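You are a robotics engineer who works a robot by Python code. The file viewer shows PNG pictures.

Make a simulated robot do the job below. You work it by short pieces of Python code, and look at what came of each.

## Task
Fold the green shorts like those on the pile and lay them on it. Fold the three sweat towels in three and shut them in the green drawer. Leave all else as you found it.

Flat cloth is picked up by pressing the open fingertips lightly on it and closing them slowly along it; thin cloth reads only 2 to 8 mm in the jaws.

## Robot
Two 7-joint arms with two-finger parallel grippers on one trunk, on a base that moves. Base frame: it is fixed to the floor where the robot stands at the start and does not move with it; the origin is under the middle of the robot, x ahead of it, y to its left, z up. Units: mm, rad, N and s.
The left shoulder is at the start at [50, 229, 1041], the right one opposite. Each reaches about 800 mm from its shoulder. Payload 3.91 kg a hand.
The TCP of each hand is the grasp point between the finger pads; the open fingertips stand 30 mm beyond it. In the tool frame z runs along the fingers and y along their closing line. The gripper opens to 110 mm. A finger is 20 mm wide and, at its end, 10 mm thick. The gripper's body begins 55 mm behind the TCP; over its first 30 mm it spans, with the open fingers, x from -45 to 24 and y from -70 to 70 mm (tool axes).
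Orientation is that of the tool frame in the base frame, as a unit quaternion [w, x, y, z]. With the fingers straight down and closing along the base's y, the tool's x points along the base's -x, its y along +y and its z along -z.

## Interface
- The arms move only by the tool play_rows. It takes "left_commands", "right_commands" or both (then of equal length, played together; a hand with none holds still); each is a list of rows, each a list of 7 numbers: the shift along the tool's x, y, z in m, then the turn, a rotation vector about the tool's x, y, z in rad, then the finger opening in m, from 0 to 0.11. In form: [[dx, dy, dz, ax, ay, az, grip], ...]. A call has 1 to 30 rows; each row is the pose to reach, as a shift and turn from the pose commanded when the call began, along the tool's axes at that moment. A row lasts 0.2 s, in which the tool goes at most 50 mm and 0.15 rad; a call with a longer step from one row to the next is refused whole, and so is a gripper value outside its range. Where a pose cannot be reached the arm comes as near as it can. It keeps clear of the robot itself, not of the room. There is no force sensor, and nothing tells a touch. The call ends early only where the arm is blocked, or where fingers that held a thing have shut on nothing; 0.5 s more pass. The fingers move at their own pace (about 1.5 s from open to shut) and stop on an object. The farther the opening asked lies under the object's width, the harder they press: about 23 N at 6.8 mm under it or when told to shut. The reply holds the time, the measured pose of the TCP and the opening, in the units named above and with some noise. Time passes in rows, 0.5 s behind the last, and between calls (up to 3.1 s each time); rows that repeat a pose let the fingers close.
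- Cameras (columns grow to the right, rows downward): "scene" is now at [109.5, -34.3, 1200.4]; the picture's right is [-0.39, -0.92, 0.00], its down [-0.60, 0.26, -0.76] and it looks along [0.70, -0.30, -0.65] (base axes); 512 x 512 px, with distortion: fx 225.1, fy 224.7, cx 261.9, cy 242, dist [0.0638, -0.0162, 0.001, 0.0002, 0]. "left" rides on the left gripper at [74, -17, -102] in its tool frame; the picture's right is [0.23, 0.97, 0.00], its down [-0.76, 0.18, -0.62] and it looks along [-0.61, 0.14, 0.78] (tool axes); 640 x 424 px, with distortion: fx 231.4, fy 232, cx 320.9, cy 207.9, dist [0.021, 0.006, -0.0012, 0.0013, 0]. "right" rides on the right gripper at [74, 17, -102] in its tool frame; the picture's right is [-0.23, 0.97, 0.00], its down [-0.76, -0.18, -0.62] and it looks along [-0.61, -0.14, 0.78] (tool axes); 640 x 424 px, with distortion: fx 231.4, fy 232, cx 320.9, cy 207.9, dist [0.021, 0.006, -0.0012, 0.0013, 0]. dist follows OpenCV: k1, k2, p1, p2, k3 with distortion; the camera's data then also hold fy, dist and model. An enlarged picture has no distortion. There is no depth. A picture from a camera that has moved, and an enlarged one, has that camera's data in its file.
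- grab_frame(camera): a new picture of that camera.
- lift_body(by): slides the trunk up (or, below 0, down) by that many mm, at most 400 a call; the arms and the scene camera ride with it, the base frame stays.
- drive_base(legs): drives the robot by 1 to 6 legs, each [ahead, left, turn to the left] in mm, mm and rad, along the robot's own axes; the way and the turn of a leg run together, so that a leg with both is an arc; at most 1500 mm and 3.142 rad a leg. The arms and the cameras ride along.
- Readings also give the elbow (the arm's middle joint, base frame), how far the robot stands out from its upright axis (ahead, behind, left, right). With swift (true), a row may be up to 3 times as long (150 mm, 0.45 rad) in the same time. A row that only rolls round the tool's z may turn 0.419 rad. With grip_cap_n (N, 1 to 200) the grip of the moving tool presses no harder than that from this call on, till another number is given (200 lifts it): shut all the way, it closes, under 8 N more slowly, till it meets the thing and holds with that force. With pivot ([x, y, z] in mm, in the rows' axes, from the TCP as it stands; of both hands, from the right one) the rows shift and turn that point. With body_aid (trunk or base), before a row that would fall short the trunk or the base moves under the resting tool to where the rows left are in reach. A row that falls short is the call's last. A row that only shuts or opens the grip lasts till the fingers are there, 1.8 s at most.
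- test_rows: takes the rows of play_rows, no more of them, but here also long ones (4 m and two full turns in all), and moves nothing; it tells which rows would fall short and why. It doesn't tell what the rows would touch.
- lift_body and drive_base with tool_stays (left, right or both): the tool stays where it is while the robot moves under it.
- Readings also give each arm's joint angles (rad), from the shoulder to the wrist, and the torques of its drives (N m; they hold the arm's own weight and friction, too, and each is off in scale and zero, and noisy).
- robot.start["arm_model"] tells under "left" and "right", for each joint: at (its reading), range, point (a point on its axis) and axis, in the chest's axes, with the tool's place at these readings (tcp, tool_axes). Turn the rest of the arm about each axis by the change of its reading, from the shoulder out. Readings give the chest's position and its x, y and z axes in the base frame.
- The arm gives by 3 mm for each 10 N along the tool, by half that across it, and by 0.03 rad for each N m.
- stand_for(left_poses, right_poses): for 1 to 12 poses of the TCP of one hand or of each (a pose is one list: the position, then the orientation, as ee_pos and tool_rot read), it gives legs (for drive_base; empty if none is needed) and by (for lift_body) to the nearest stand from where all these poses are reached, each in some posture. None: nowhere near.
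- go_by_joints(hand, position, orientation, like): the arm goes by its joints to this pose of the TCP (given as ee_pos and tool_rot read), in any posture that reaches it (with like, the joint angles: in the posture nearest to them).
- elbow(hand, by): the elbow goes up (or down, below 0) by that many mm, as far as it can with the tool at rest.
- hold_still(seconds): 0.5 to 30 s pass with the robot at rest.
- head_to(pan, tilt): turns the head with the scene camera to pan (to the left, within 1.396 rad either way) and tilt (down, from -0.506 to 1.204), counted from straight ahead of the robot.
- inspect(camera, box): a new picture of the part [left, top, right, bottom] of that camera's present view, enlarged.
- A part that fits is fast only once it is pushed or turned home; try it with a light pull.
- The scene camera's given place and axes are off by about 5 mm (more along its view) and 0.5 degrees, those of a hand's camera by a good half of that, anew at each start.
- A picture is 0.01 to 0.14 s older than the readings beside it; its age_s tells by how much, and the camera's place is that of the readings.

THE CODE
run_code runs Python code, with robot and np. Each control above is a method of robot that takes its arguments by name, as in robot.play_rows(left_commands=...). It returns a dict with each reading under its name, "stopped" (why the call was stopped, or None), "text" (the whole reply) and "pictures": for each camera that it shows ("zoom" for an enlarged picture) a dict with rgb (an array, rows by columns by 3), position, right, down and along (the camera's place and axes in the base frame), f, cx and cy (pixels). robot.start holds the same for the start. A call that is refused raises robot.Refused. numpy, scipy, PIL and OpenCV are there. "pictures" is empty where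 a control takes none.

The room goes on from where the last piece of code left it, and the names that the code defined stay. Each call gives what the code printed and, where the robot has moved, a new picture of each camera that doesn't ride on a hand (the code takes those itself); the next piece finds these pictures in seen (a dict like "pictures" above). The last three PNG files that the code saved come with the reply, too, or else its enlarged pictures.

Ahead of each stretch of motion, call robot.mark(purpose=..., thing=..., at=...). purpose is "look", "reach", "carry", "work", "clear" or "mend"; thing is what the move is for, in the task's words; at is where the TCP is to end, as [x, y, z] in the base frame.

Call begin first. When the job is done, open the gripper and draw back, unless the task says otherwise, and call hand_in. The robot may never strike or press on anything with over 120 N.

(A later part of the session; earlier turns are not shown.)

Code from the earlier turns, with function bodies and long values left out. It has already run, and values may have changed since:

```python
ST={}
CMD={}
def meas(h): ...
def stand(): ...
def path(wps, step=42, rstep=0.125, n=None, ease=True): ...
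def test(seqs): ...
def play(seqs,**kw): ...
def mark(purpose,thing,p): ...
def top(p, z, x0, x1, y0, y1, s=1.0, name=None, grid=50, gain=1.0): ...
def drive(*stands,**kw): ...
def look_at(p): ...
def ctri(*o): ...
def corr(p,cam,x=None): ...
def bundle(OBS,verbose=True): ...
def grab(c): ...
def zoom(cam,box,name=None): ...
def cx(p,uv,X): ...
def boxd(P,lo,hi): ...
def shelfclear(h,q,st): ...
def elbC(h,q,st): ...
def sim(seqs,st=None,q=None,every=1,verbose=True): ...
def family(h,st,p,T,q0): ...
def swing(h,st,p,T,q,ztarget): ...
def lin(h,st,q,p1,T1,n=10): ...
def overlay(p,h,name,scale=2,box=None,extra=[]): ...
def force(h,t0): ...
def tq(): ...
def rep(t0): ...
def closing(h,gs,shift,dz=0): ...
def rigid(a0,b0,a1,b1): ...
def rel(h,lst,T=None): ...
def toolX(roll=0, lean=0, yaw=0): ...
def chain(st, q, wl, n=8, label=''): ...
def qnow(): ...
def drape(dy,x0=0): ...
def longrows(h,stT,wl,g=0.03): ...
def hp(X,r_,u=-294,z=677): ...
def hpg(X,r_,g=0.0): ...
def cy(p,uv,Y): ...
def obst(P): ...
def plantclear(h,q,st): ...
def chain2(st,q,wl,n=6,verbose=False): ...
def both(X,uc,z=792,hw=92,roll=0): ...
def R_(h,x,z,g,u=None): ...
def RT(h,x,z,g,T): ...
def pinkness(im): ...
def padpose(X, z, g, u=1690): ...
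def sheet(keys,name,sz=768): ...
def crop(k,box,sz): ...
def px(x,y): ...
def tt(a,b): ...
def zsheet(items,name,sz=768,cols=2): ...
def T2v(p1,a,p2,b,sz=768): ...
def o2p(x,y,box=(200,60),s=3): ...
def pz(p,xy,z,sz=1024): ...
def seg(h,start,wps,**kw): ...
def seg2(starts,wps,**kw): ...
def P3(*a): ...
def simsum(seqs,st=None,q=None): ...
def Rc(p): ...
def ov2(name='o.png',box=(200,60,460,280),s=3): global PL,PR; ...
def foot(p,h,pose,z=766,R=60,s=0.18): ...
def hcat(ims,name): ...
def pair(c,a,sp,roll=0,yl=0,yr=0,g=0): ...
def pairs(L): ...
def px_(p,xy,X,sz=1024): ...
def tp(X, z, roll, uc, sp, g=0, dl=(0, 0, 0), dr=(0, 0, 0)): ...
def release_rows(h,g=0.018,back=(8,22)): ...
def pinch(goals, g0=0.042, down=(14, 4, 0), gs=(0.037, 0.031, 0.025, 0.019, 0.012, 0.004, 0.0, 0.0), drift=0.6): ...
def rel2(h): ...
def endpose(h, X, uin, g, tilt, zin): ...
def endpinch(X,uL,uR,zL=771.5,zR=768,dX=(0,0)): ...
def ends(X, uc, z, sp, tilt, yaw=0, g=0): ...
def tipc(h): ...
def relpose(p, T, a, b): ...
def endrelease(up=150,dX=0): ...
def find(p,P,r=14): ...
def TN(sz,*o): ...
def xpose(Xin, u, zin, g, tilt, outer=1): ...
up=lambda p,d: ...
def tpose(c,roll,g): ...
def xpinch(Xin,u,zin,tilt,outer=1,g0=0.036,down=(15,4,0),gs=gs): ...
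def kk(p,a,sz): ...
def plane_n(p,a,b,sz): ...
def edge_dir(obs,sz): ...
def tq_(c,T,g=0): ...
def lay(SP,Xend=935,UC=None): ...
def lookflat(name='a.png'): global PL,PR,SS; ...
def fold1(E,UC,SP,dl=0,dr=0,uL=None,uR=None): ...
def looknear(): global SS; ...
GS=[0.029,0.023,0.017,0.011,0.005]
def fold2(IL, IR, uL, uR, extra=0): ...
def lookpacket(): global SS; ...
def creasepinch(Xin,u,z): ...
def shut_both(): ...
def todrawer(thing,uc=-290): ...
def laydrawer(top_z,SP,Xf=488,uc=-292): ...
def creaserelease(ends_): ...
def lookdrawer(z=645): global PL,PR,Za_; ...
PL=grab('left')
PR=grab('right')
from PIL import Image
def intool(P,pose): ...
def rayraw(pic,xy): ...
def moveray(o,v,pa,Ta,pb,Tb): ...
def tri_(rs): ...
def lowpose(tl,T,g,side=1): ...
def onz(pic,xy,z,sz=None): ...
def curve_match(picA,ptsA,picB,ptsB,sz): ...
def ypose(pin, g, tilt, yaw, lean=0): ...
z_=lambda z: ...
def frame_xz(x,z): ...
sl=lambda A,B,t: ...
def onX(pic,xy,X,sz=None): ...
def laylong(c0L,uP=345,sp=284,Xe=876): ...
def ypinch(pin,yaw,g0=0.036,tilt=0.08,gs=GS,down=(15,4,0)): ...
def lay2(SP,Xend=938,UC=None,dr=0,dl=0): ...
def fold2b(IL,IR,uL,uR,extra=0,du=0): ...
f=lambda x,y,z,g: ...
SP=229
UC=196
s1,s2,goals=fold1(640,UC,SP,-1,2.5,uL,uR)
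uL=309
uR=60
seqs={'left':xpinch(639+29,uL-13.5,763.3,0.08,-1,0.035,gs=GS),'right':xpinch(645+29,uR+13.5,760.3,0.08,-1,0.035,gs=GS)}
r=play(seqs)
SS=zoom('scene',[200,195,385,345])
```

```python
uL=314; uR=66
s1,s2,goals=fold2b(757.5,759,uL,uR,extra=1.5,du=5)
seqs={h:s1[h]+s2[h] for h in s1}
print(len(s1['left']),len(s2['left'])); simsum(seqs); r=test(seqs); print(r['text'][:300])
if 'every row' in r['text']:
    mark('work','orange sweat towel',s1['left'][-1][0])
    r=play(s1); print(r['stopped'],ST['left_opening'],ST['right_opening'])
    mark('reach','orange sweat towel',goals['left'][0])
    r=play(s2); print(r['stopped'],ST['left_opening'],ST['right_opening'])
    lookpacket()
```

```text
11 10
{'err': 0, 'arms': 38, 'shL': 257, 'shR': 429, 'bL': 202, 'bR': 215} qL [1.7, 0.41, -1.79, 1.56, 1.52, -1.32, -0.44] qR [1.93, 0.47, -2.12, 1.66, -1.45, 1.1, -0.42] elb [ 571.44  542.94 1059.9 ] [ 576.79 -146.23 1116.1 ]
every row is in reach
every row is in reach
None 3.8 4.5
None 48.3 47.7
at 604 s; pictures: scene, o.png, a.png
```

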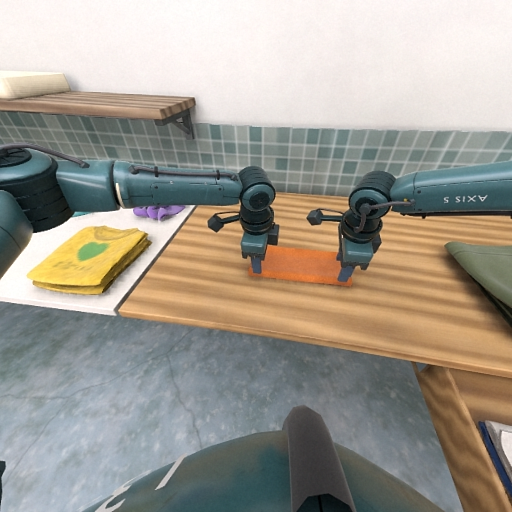

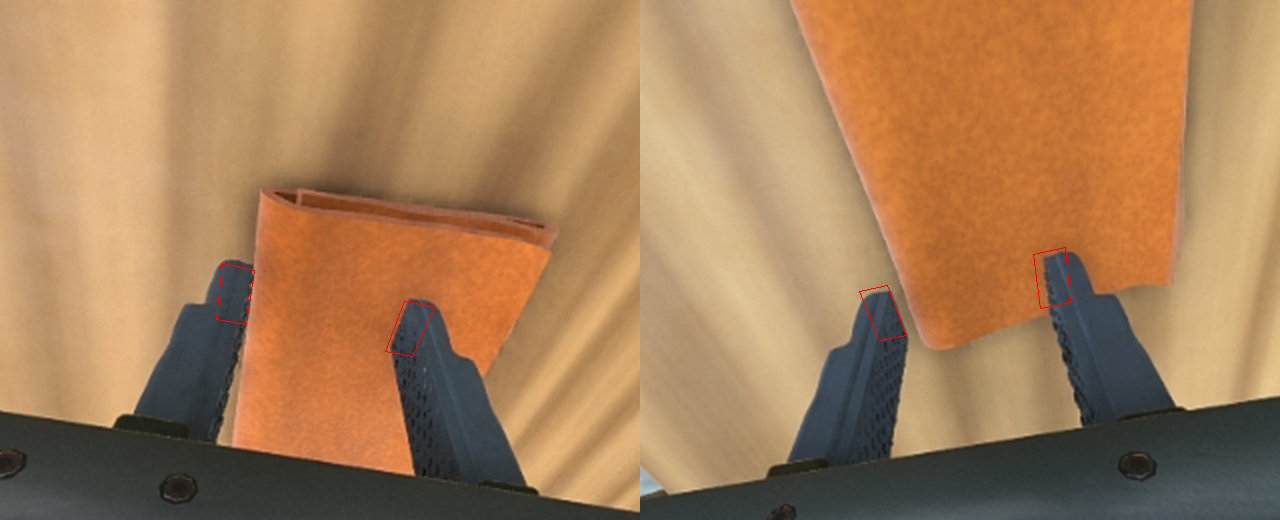

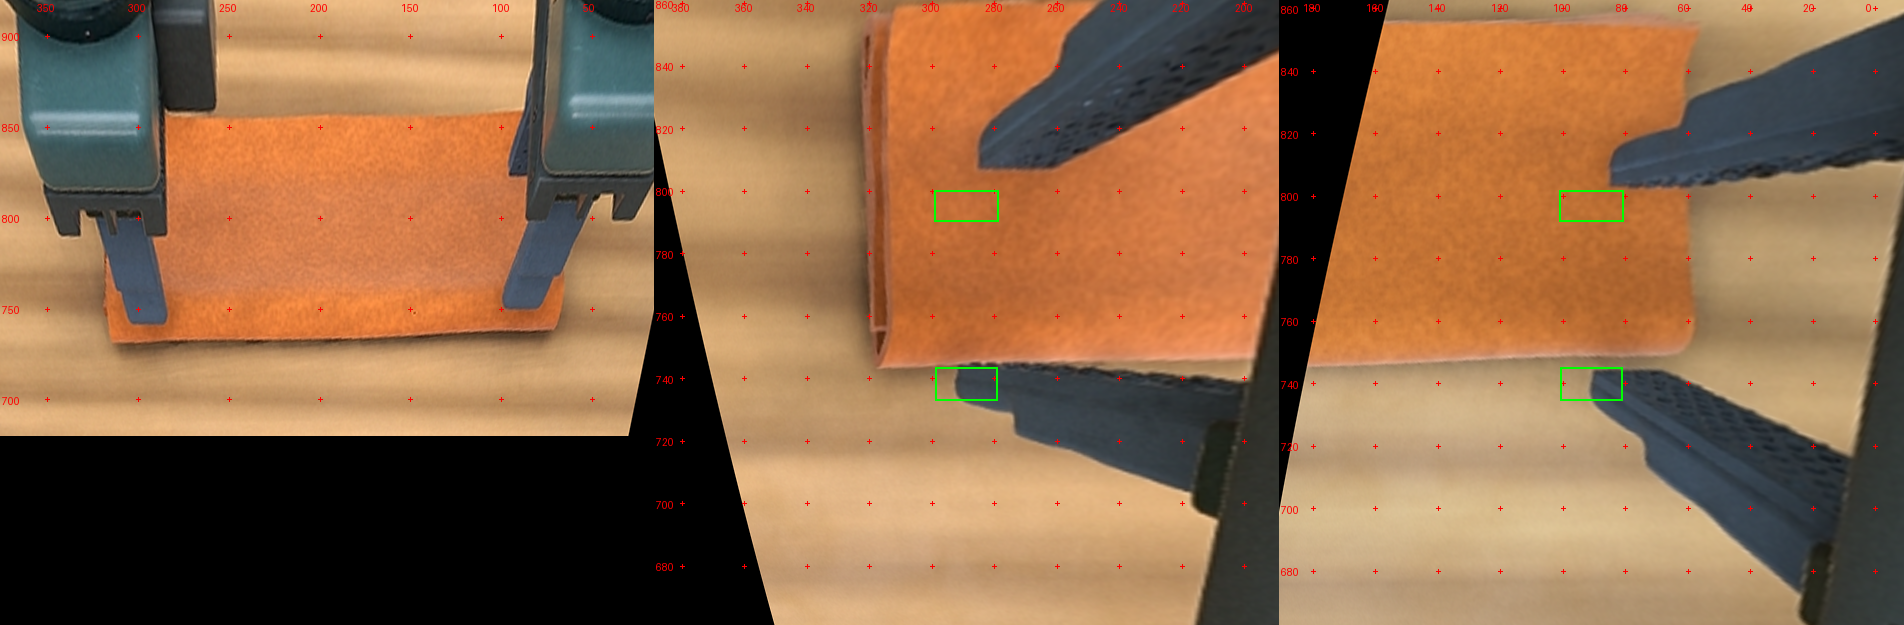

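```python
seqs={'left':creasepinch(786,291,771),'right':creasepinch(790.5,88.5,767)}
r=test(seqs); print(r['text'][:200])
r=play(seqs); print(r['stopped'],ST['left_opening'],ST['right_opening'],[meas(h)[0]-CMD[h][0] for h in seqs])
ov2(box=(160,20,480,280),s=2)
```

```text
every row is in reach
every row is in reach
None 8.0 10.1 [array([-0.45, -0.95,  3.25]), array([-0.12,  0.43,  3.15])]
at 607 s; pictures: scene, o.png
```

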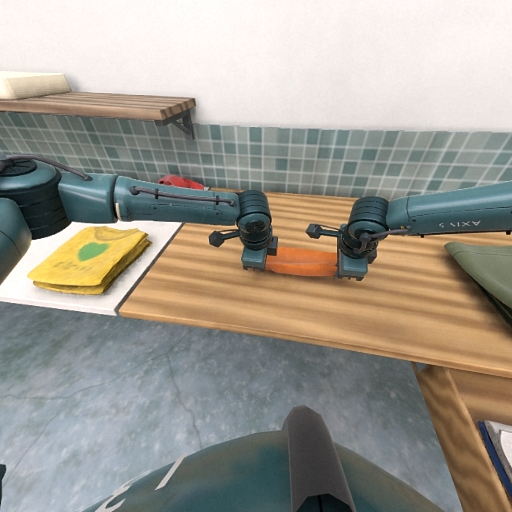

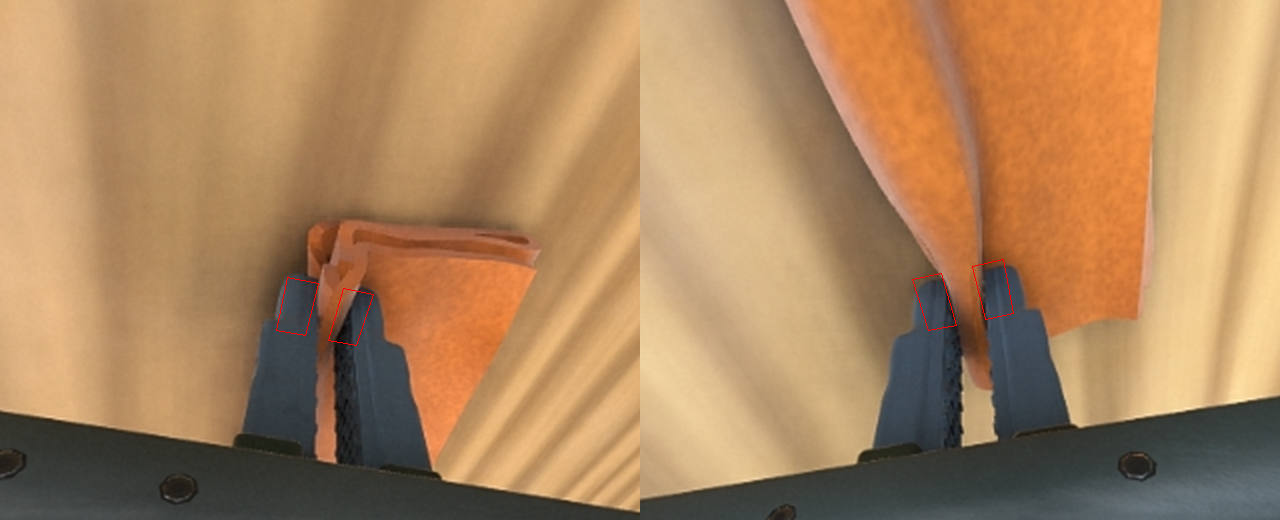

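```python
wp={h:[tpose((tipc(h)[0]+dx,tipc(h)[1],z+(0 if h=='left' else -3)),0.3,0) for dx,z in[(4,800),(10,840),(0,878)]] for h in('left','right')}
seqs=path(wp,step=26)
mark('carry','orange sweat towel',(480,-190,700))
r=play(seqs); print(r['stopped'],ST['left_opening'],ST['right_opening'])
ov2(box=(160,20,480,280),s=2)
Z=zsheet([('scene',(215,190,395,330)),('left',(280,70,400,200))],'z.png',800,2)
```

```text
None 7.8 9.8
at 610 s; pictures: scene, o.png, z.png
```

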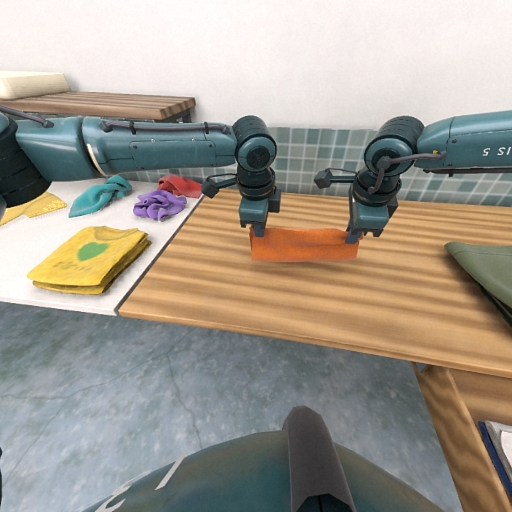

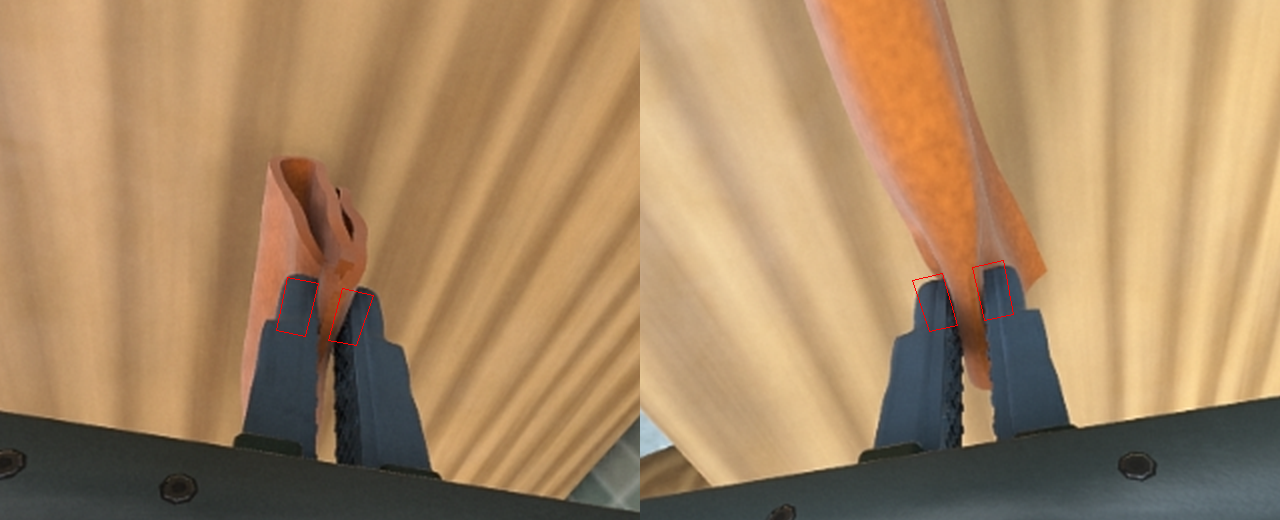

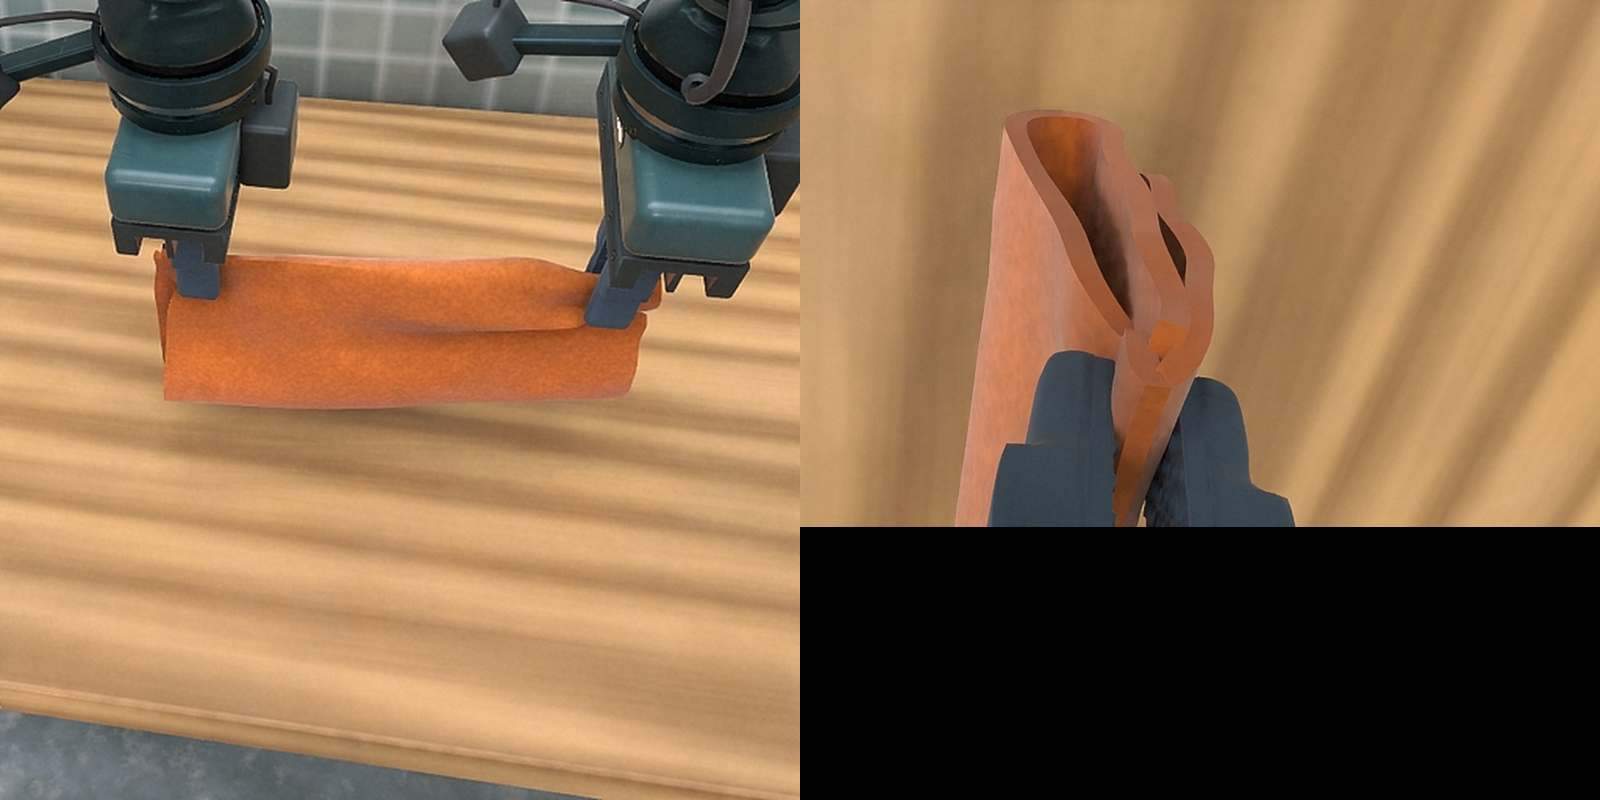

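```python
SPc=todrawer('orange sweat towel'); print(SPc)
lookdrawer(666)
hcat([Image.fromarray(PL['rgb']).resize((960,636),Image.LANCZOS),Image.fromarray(PR['rgb']).resize((960,636),Image.LANCZOS)],'b.png')
```

```text
every row is in reach
{'err': 0, 'arms': 43, 'shL': 323, 'shR': 460, 'bL': 164, 'bR': 258} qL [1.89, 0.07, -1.65, 1.63, 1.63, -1.5, -0.02] qR [2.31, 1.08, -2.15, 2.1, -1.45, 1.34, -0.63] elb [ 580.91  439.99 1121.91] [ 438.98 -291.31 1126.41]
(np.float64(95.41920832119278), np.float64(-130.87881678620423), np.float64(0.009940532457114515), np.float64(1026.5)) [ 525.49 -195.23  894.76] [ 528.19 -397.    895.46] 7.8 9.6
202.5
at 616 s; pictures: scene, a.png, b.png
```

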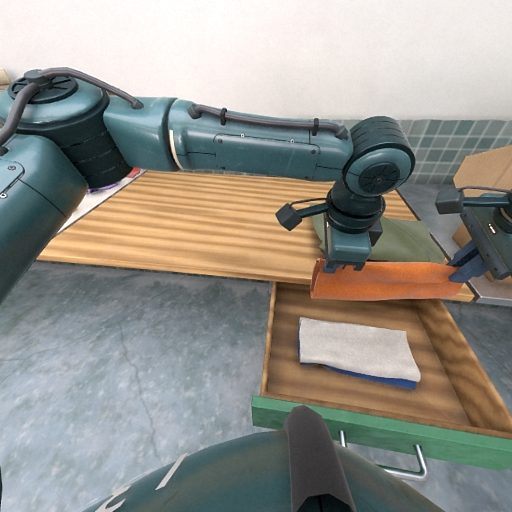

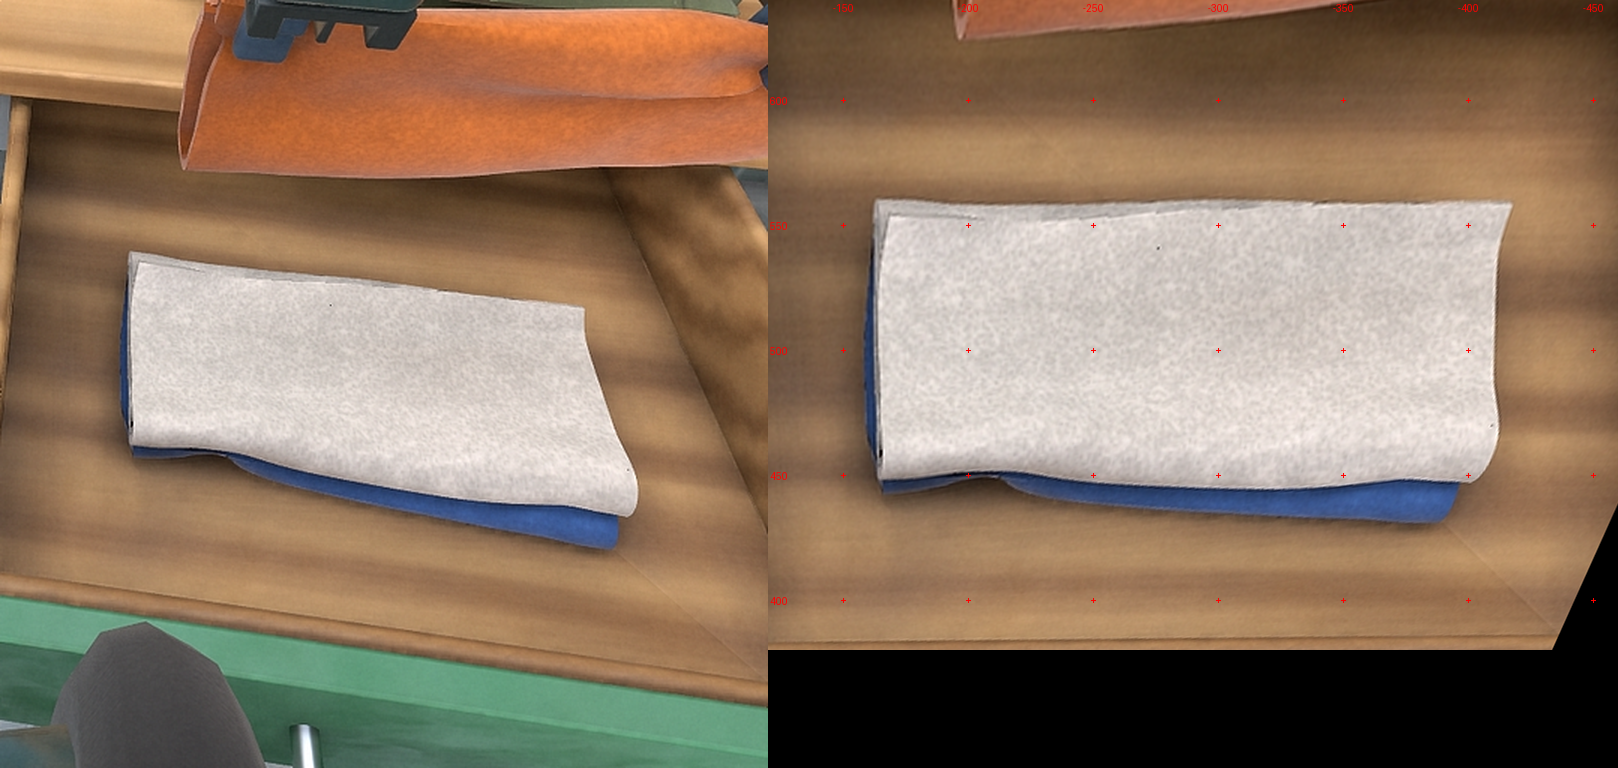

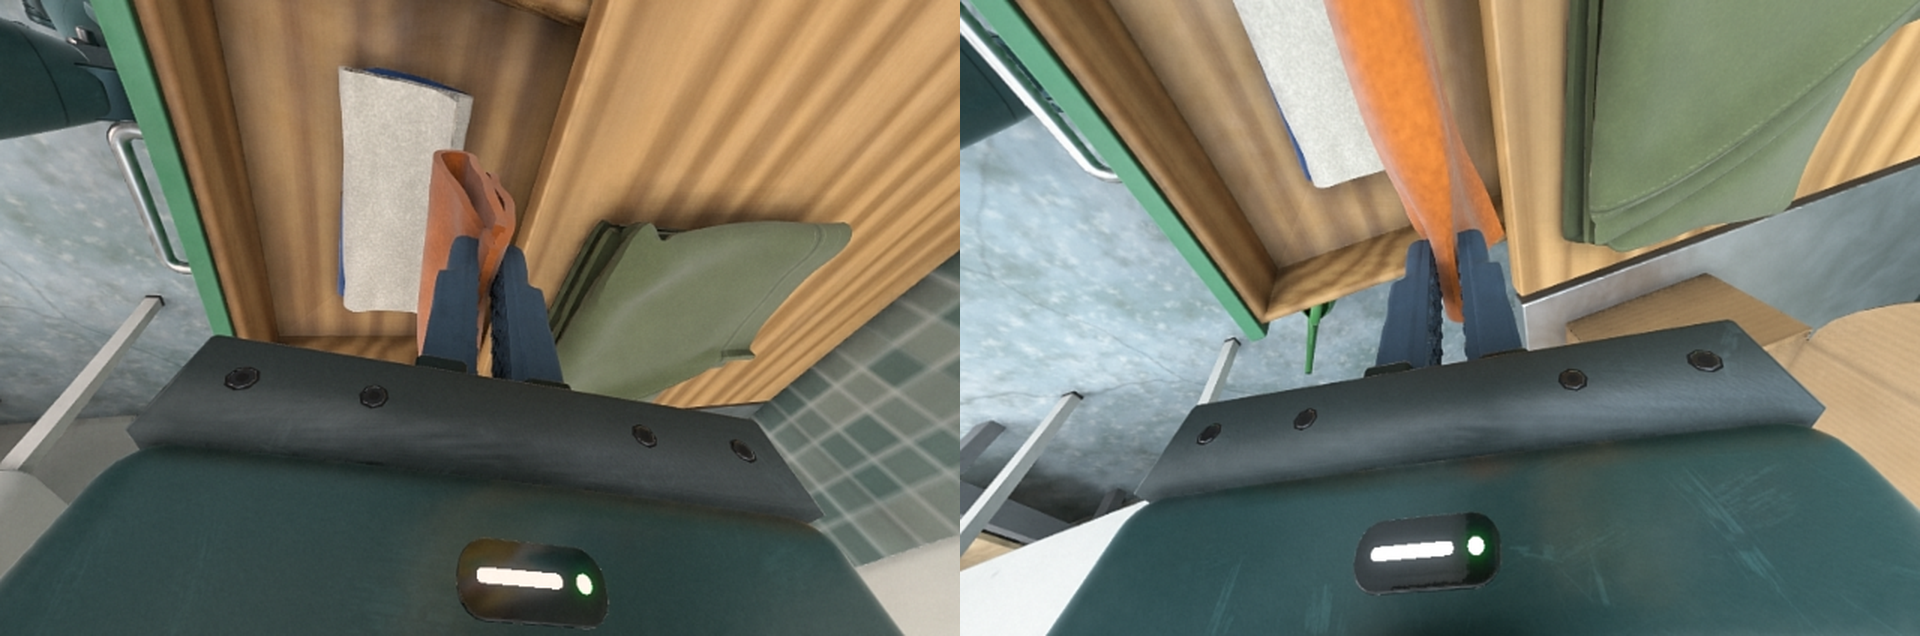

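```python
seqs=laydrawer(670,SPc,Xf=486,uc=-290)
simsum(seqs); r=test(seqs); print(r['text'][:300])
if 'every row' in r['text']:
    mark('carry','orange sweat towel',seqs['left'][-1][0])
    r=play(seqs); print(r['stopped'],ST['left_opening'],ST['right_opening'],[meas(h)[0]-CMD[h][0] for h in seqs])
    lookdrawer(680)
    hcat([Image.fromarray(PL['rgb']).resize((960,636),Image.LANCZOS),Image.fromarray(PR['rgb']).resize((960,636),Image.LANCZOS)],'b.png')
```

```text
{'err': 0, 'arms': 43, 'shL': 656, 'shR': 978, 'bL': 148, 'bR': 237} qL [1.55, 0.02, -1.97, 1.7, 1.26, -1.22, 0.21] qR [1.85, 1.01, -2.41, 2.17, -2.06, 0.92, -0.25] elb [ 453.31   88.17 1012.05] [ 323.41 -613.29 1060.15]
every row is in reach
every row is in reach
None 7.8 9.4 [array([ 0.41, -0.8 ,  0.42]), array([-0.25, -0.1 , -0.18])]
at 619 s; pictures: scene, a.png, b.png
```

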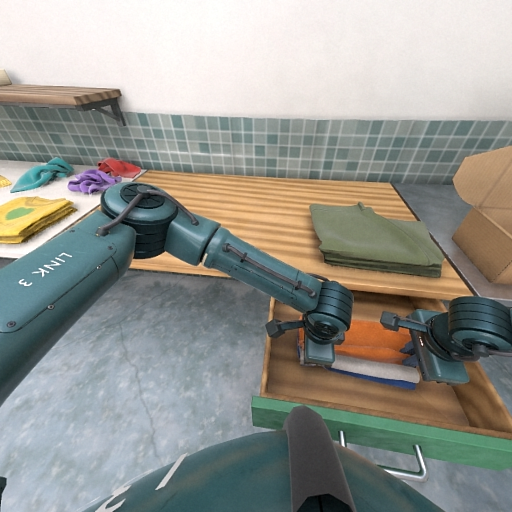

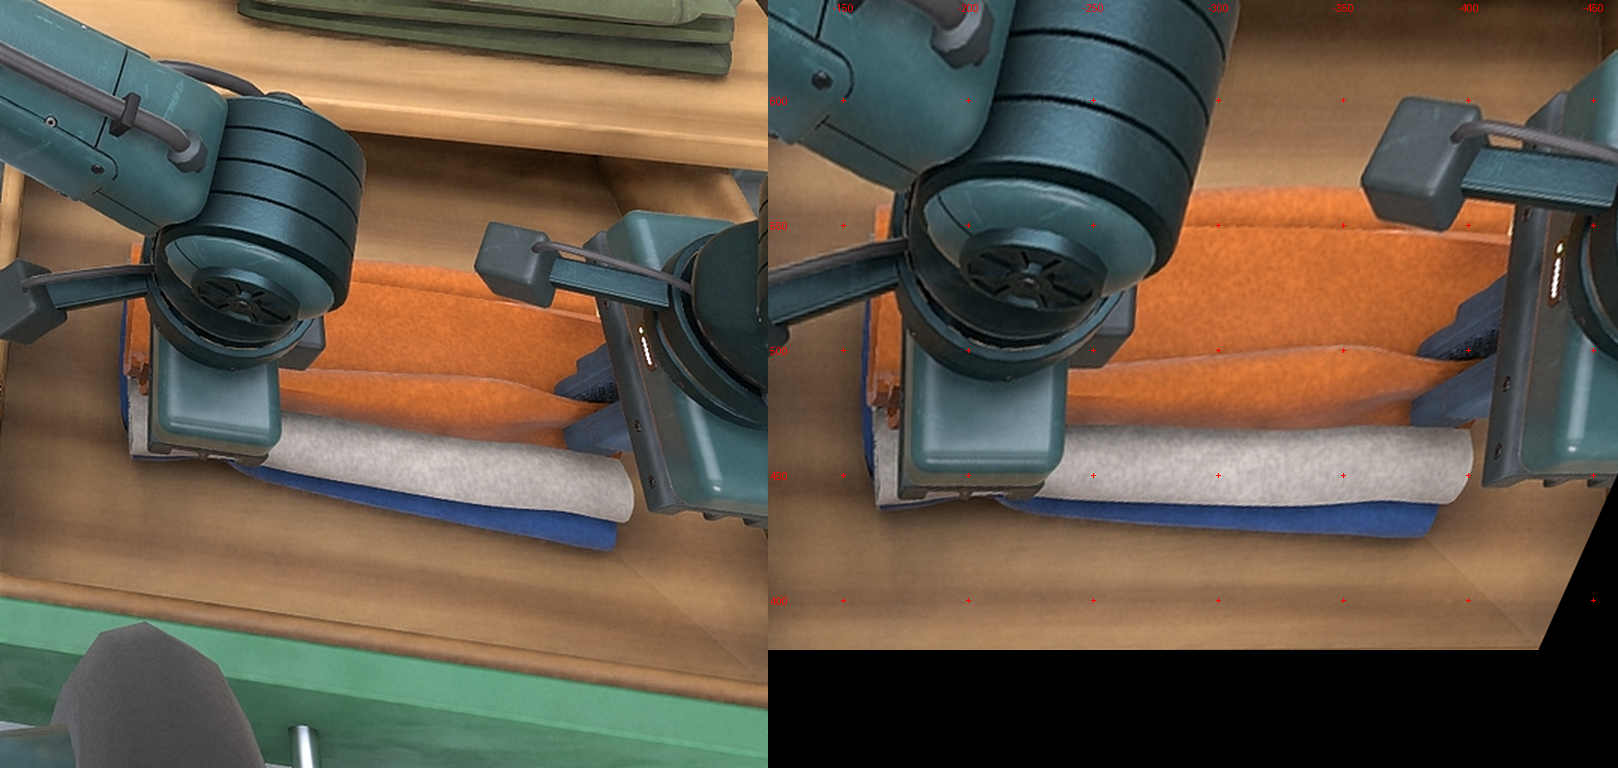

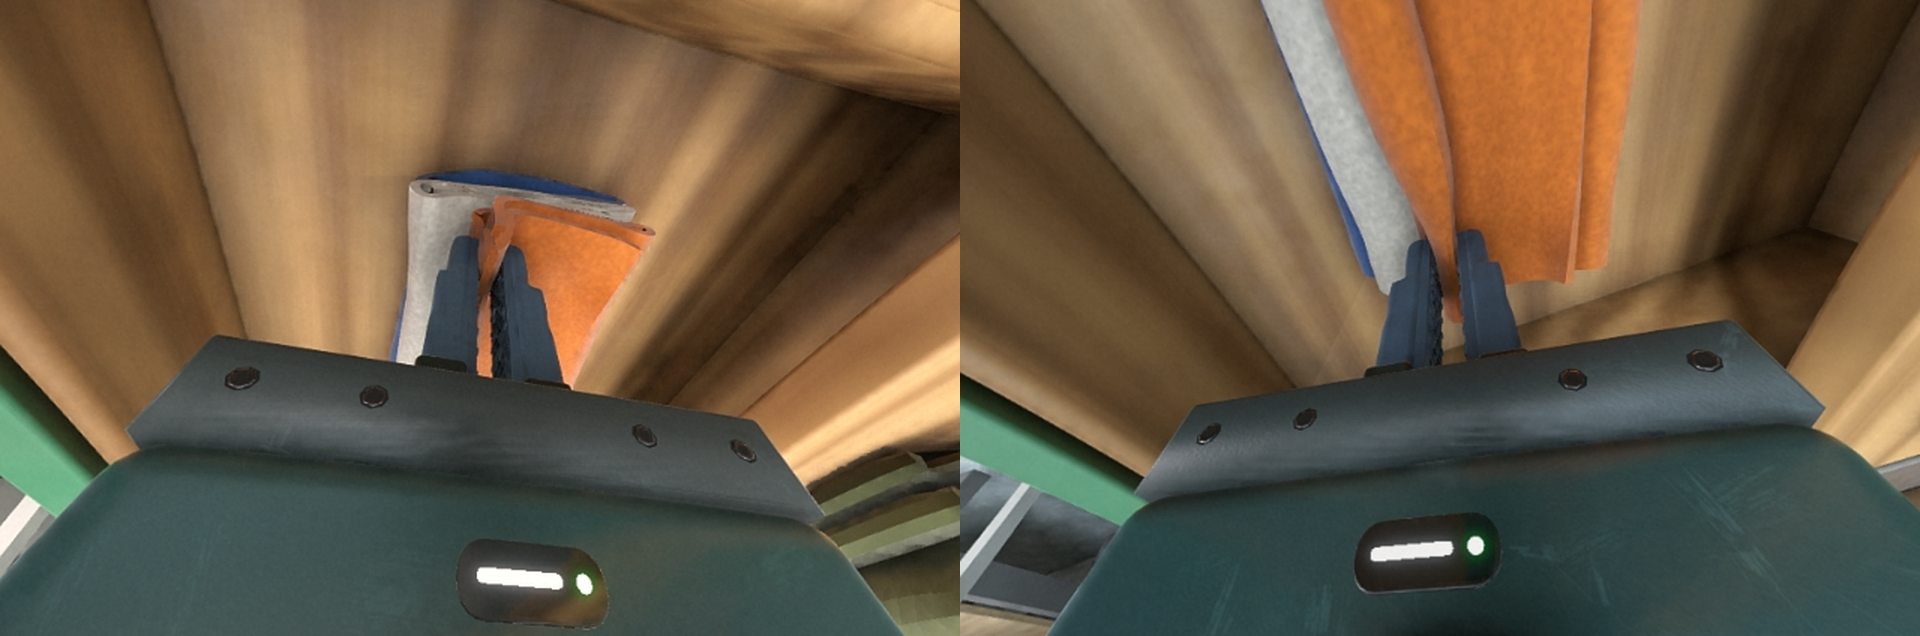

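```python
seqs=creaserelease({'left':((490,20,915),toolX(0.1),0.034),'right':((445,-335,880),toolX(0.2,0,0.2),0.032)})
simsum(seqs); r=test(seqs); print(r['text'][:300])
if 'every row' in r['text']:
    mark('clear','orange sweat towel',seqs['left'][-1][0])
    r=play(seqs); print(r['stopped'],ST['left_opening'],ST['right_opening'])
    lookdrawer(680)
    hcat([Image.fromarray(PL['rgb']).resize((960,636),Image.LANCZOS),Image.fromarray(PR['rgb']).resize((960,636),Image.LANCZOS)],'b.png')
```

```text
{'err': 0, 'arms': 41, 'shL': 607, 'shR': 979, 'bL': 136, 'bR': 179} qL [1.9, 0.77, -1.69, 2.07, 1.74, -1.53, -0.29] qR [2.0, 1.08, -1.88, 2.38, -1.56, 1.38, -0.47] elb [ 365.39  301.55 1103.4 ] [ 301.22 -622.55 1090.78]
every row is in reach
every row is in reach
None 33.4 33.0
at 622 s; pictures: scene, a.png, b.png
```

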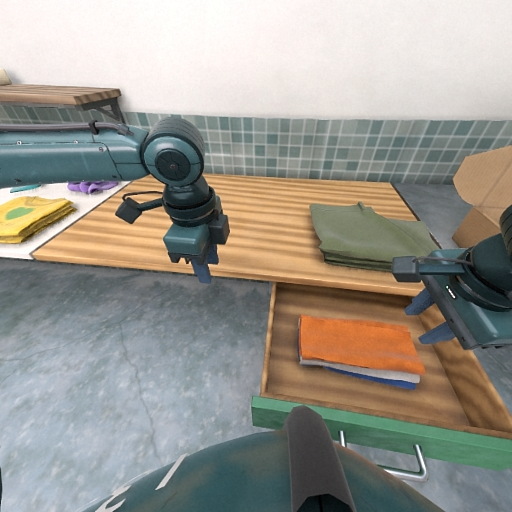

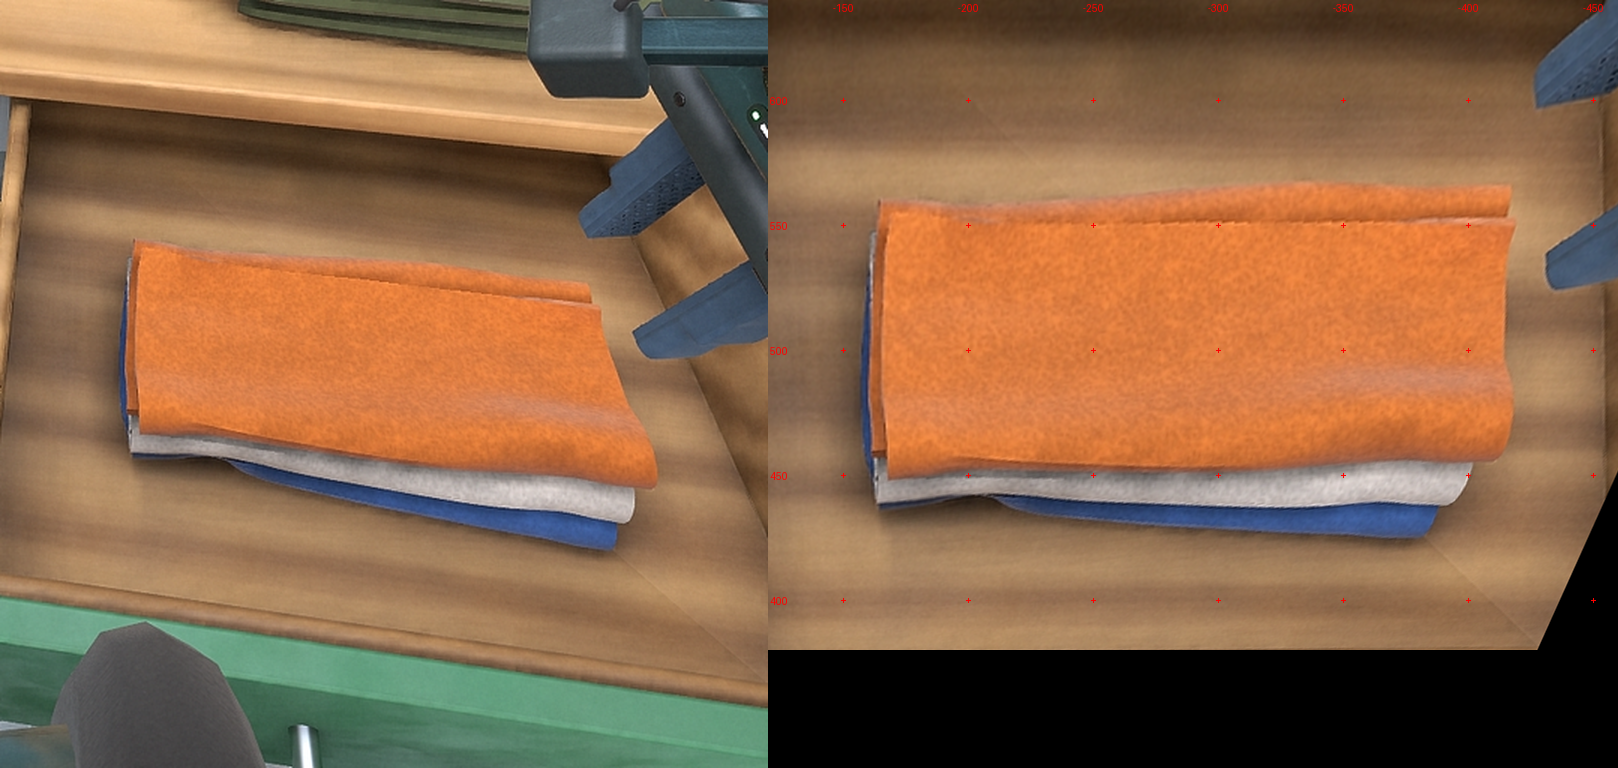

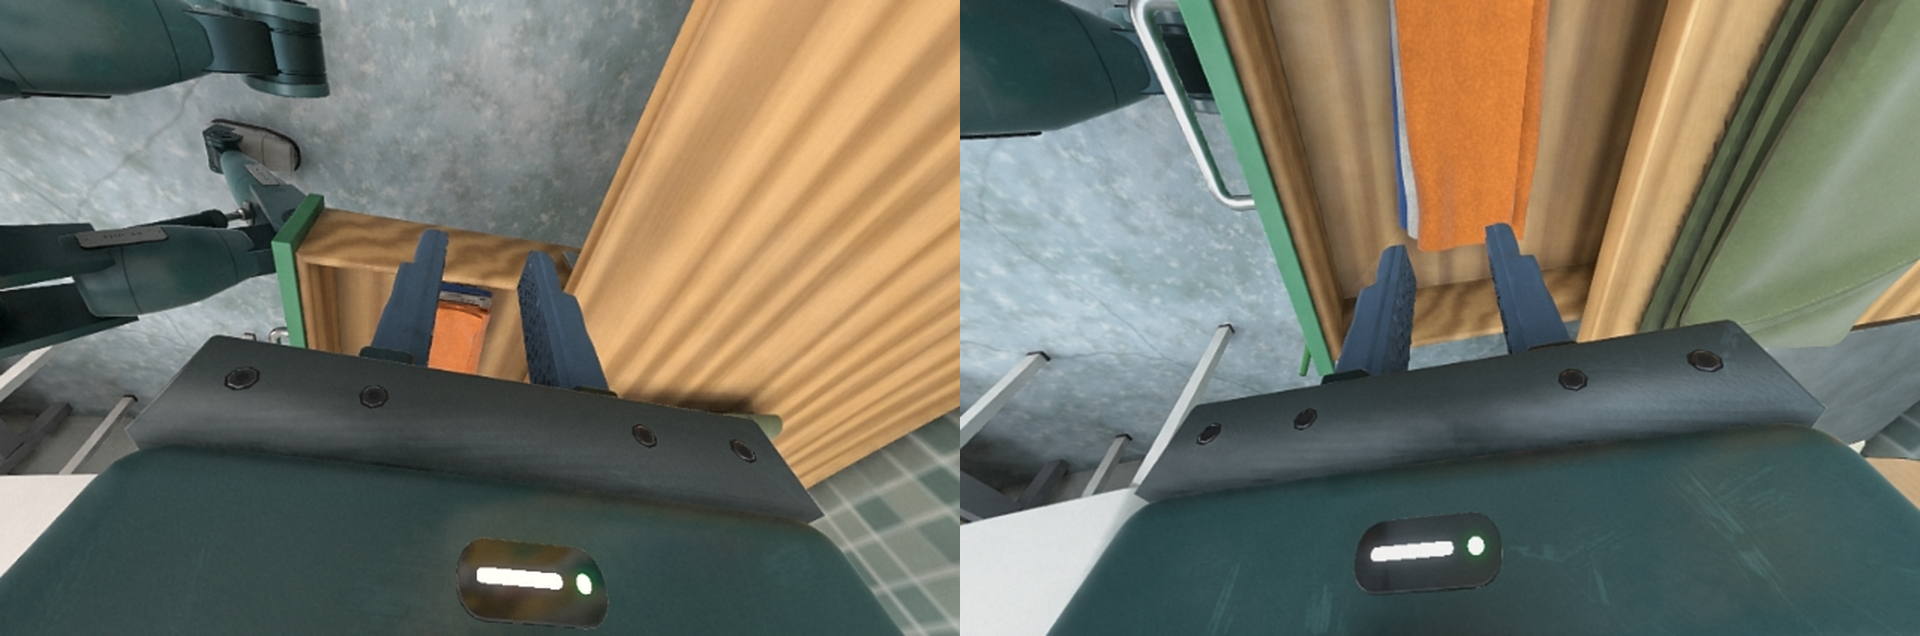

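```python
pl=grab('left'); ps=grab('scene'); pr=grab('right')
Z=zsheet([('scene',(380,310,440,395)),('right',(275,110,395,200)),('left',(270,160,350,230)),('scene',(325,420,445,490))],'z.png',900,2)
```

```text
at 622 s; pictures: z.png
```

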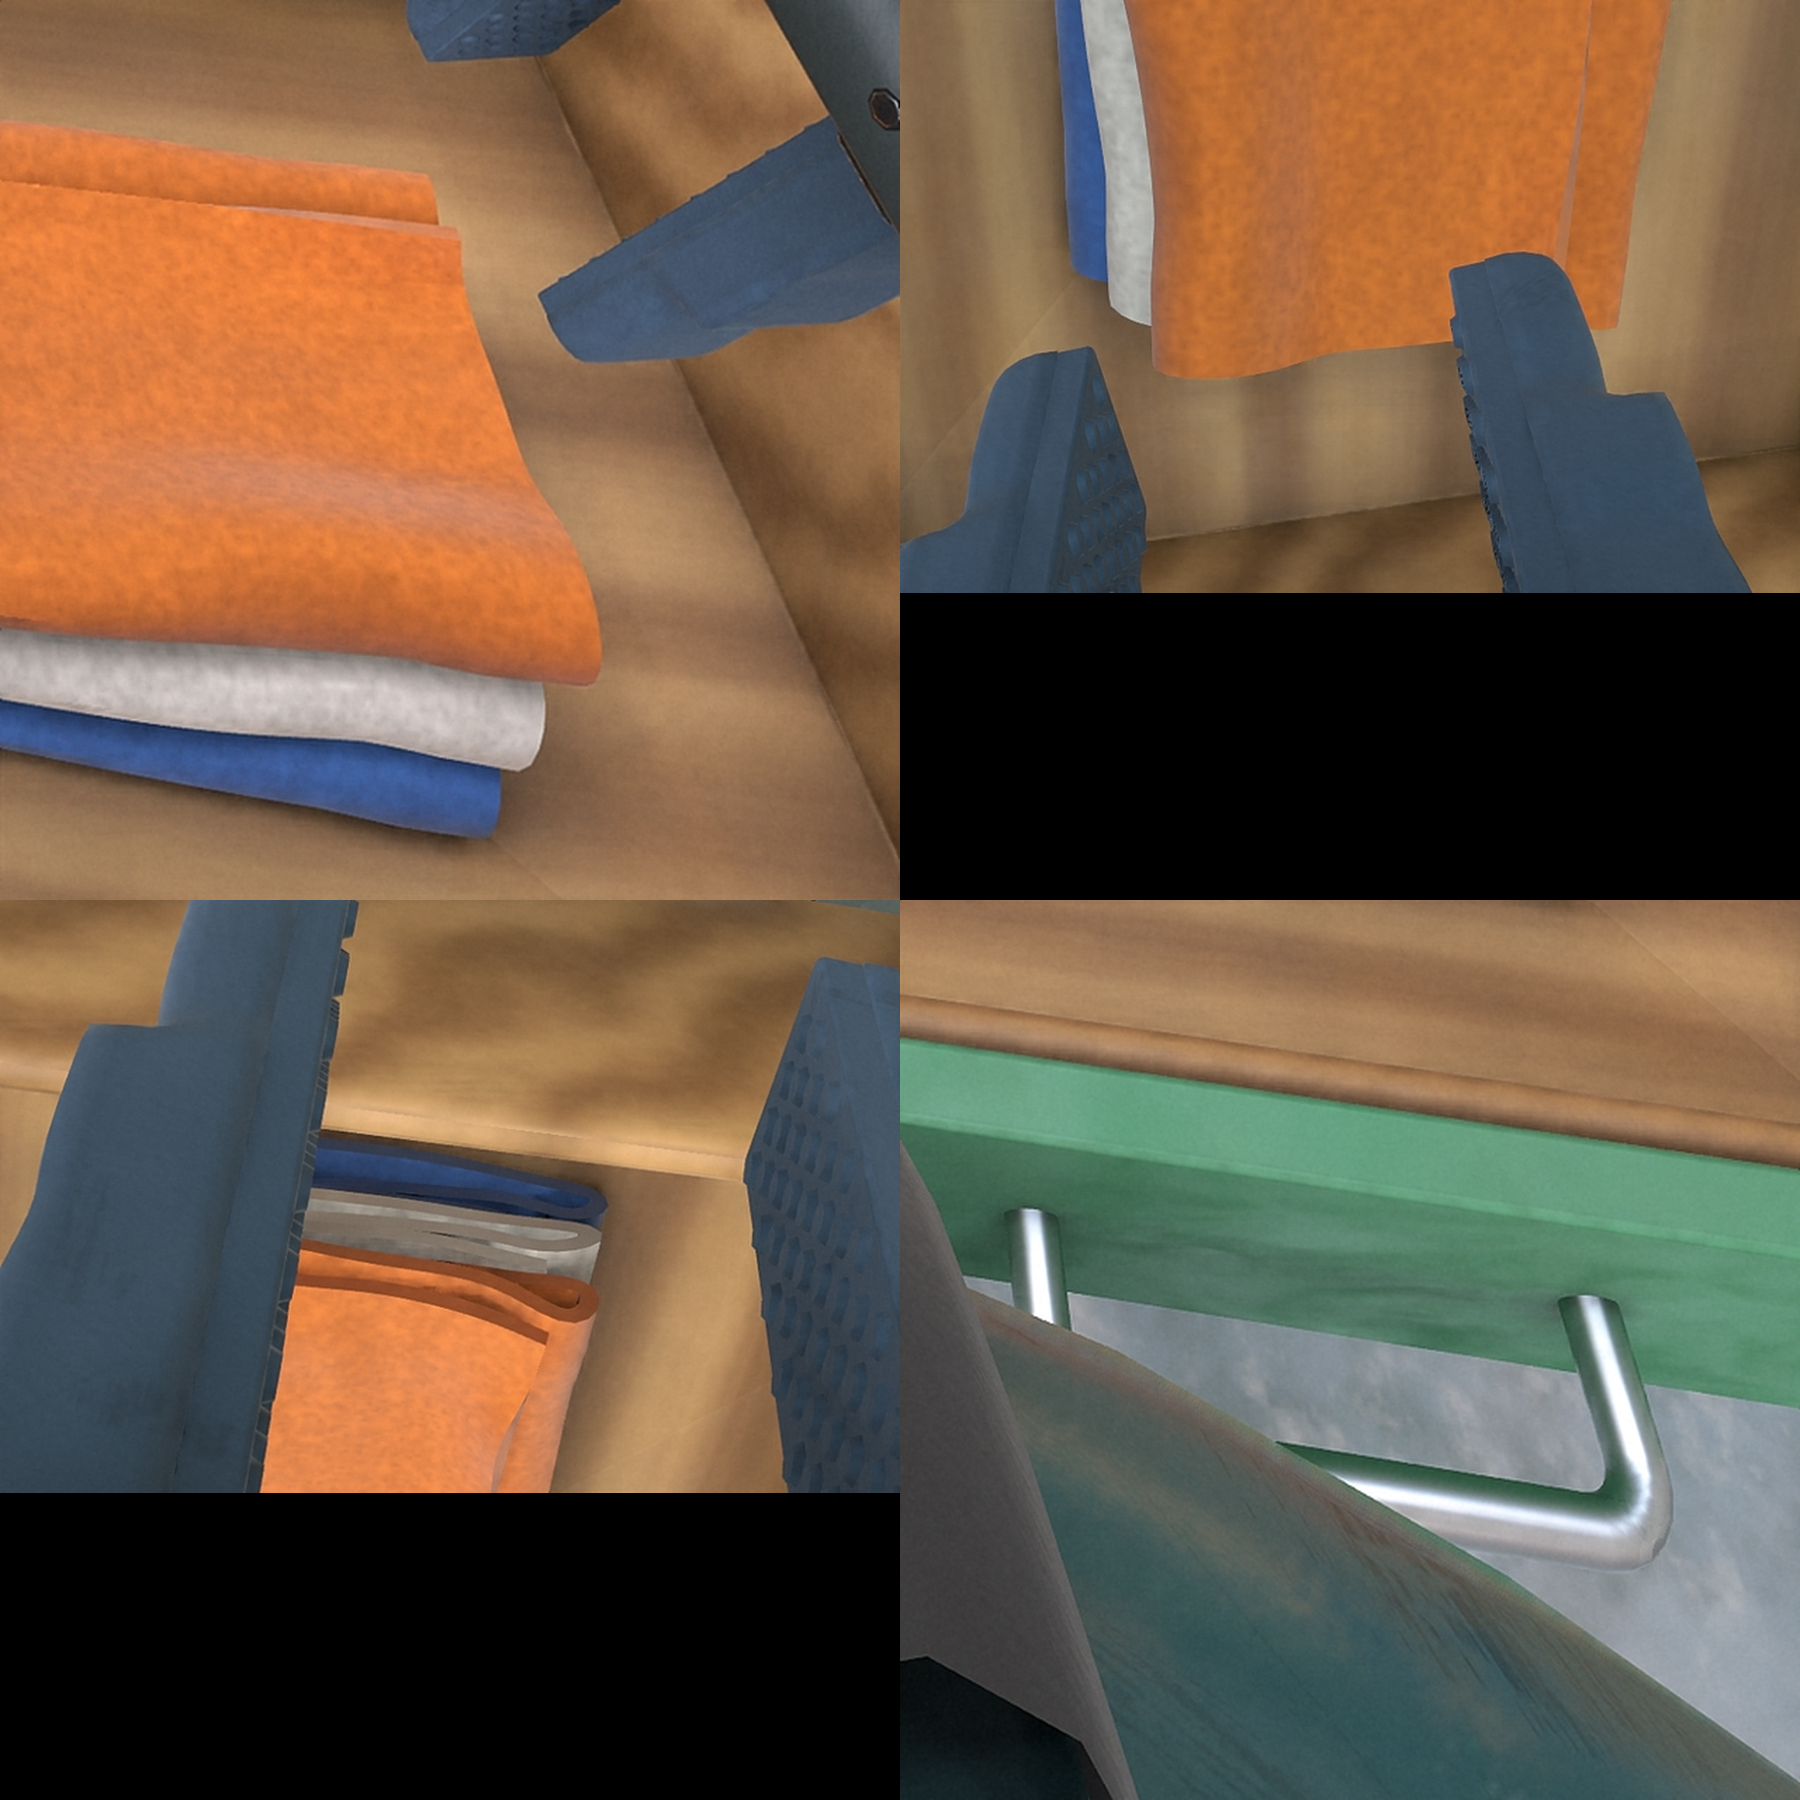

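```python
for nm,a,b in [('orange',(598,675),(255,368)),('white',(530,765),(212,308)),('blue',(492,832),(178,275)),('far',(430,176),(717,327))]:
    print(nm,TN(900,(Z[0],a),(Z[1],b)))
for r_ in curve_match(Z[0],[(598,630),(580,565),(545,500),(510,420)],Z[1],[(255,368),(275,378),(320,379),(370,368),(420,354),(480,348),(550,342)],900): print('top',r_)
print(onz(Z[3],(735,625),677,900),onz(Z[3],(500,595),677,900))
print(onz(pr,(1228-960,200),677,960),onz(pr,(1143-960,12),677,960),onz(pr,(1185-960,115),677,960))
```

```text
orange (array([ 457.81, -414.14,  680.11]), [1.0, 1.0])
white (array([ 452.14, -411.63,  651.03]), [1.4, 1.4])
blue (array([ 446.36, -410.2 ,  632.19]), [1.8, 1.8])
far (array([ 564.89, -417.95,  680.49]), [0.6, 0.6])
top (array([ 483.39, -436.19,  646.65]), [0.0, 0.0])
top (array([ 484.82, -424.02,  669.46]), [0.0, 0.0])
top (array([ 497.81, -422.04,  669.3 ]), [0.0, 0.0])
top (array([ 524.01, -430.59,  653.33]), [0.0, 0.0])
[ 304.94 -351.61  677.  ] [ 303.01 -304.91  677.  ]
[ 306.76 -354.36  677.  ] [ 303.77 -242.75  677.  ] [ 302.03 -295.07  677.  ]
at 622 s; pictures: none, as the robot has not moved
```

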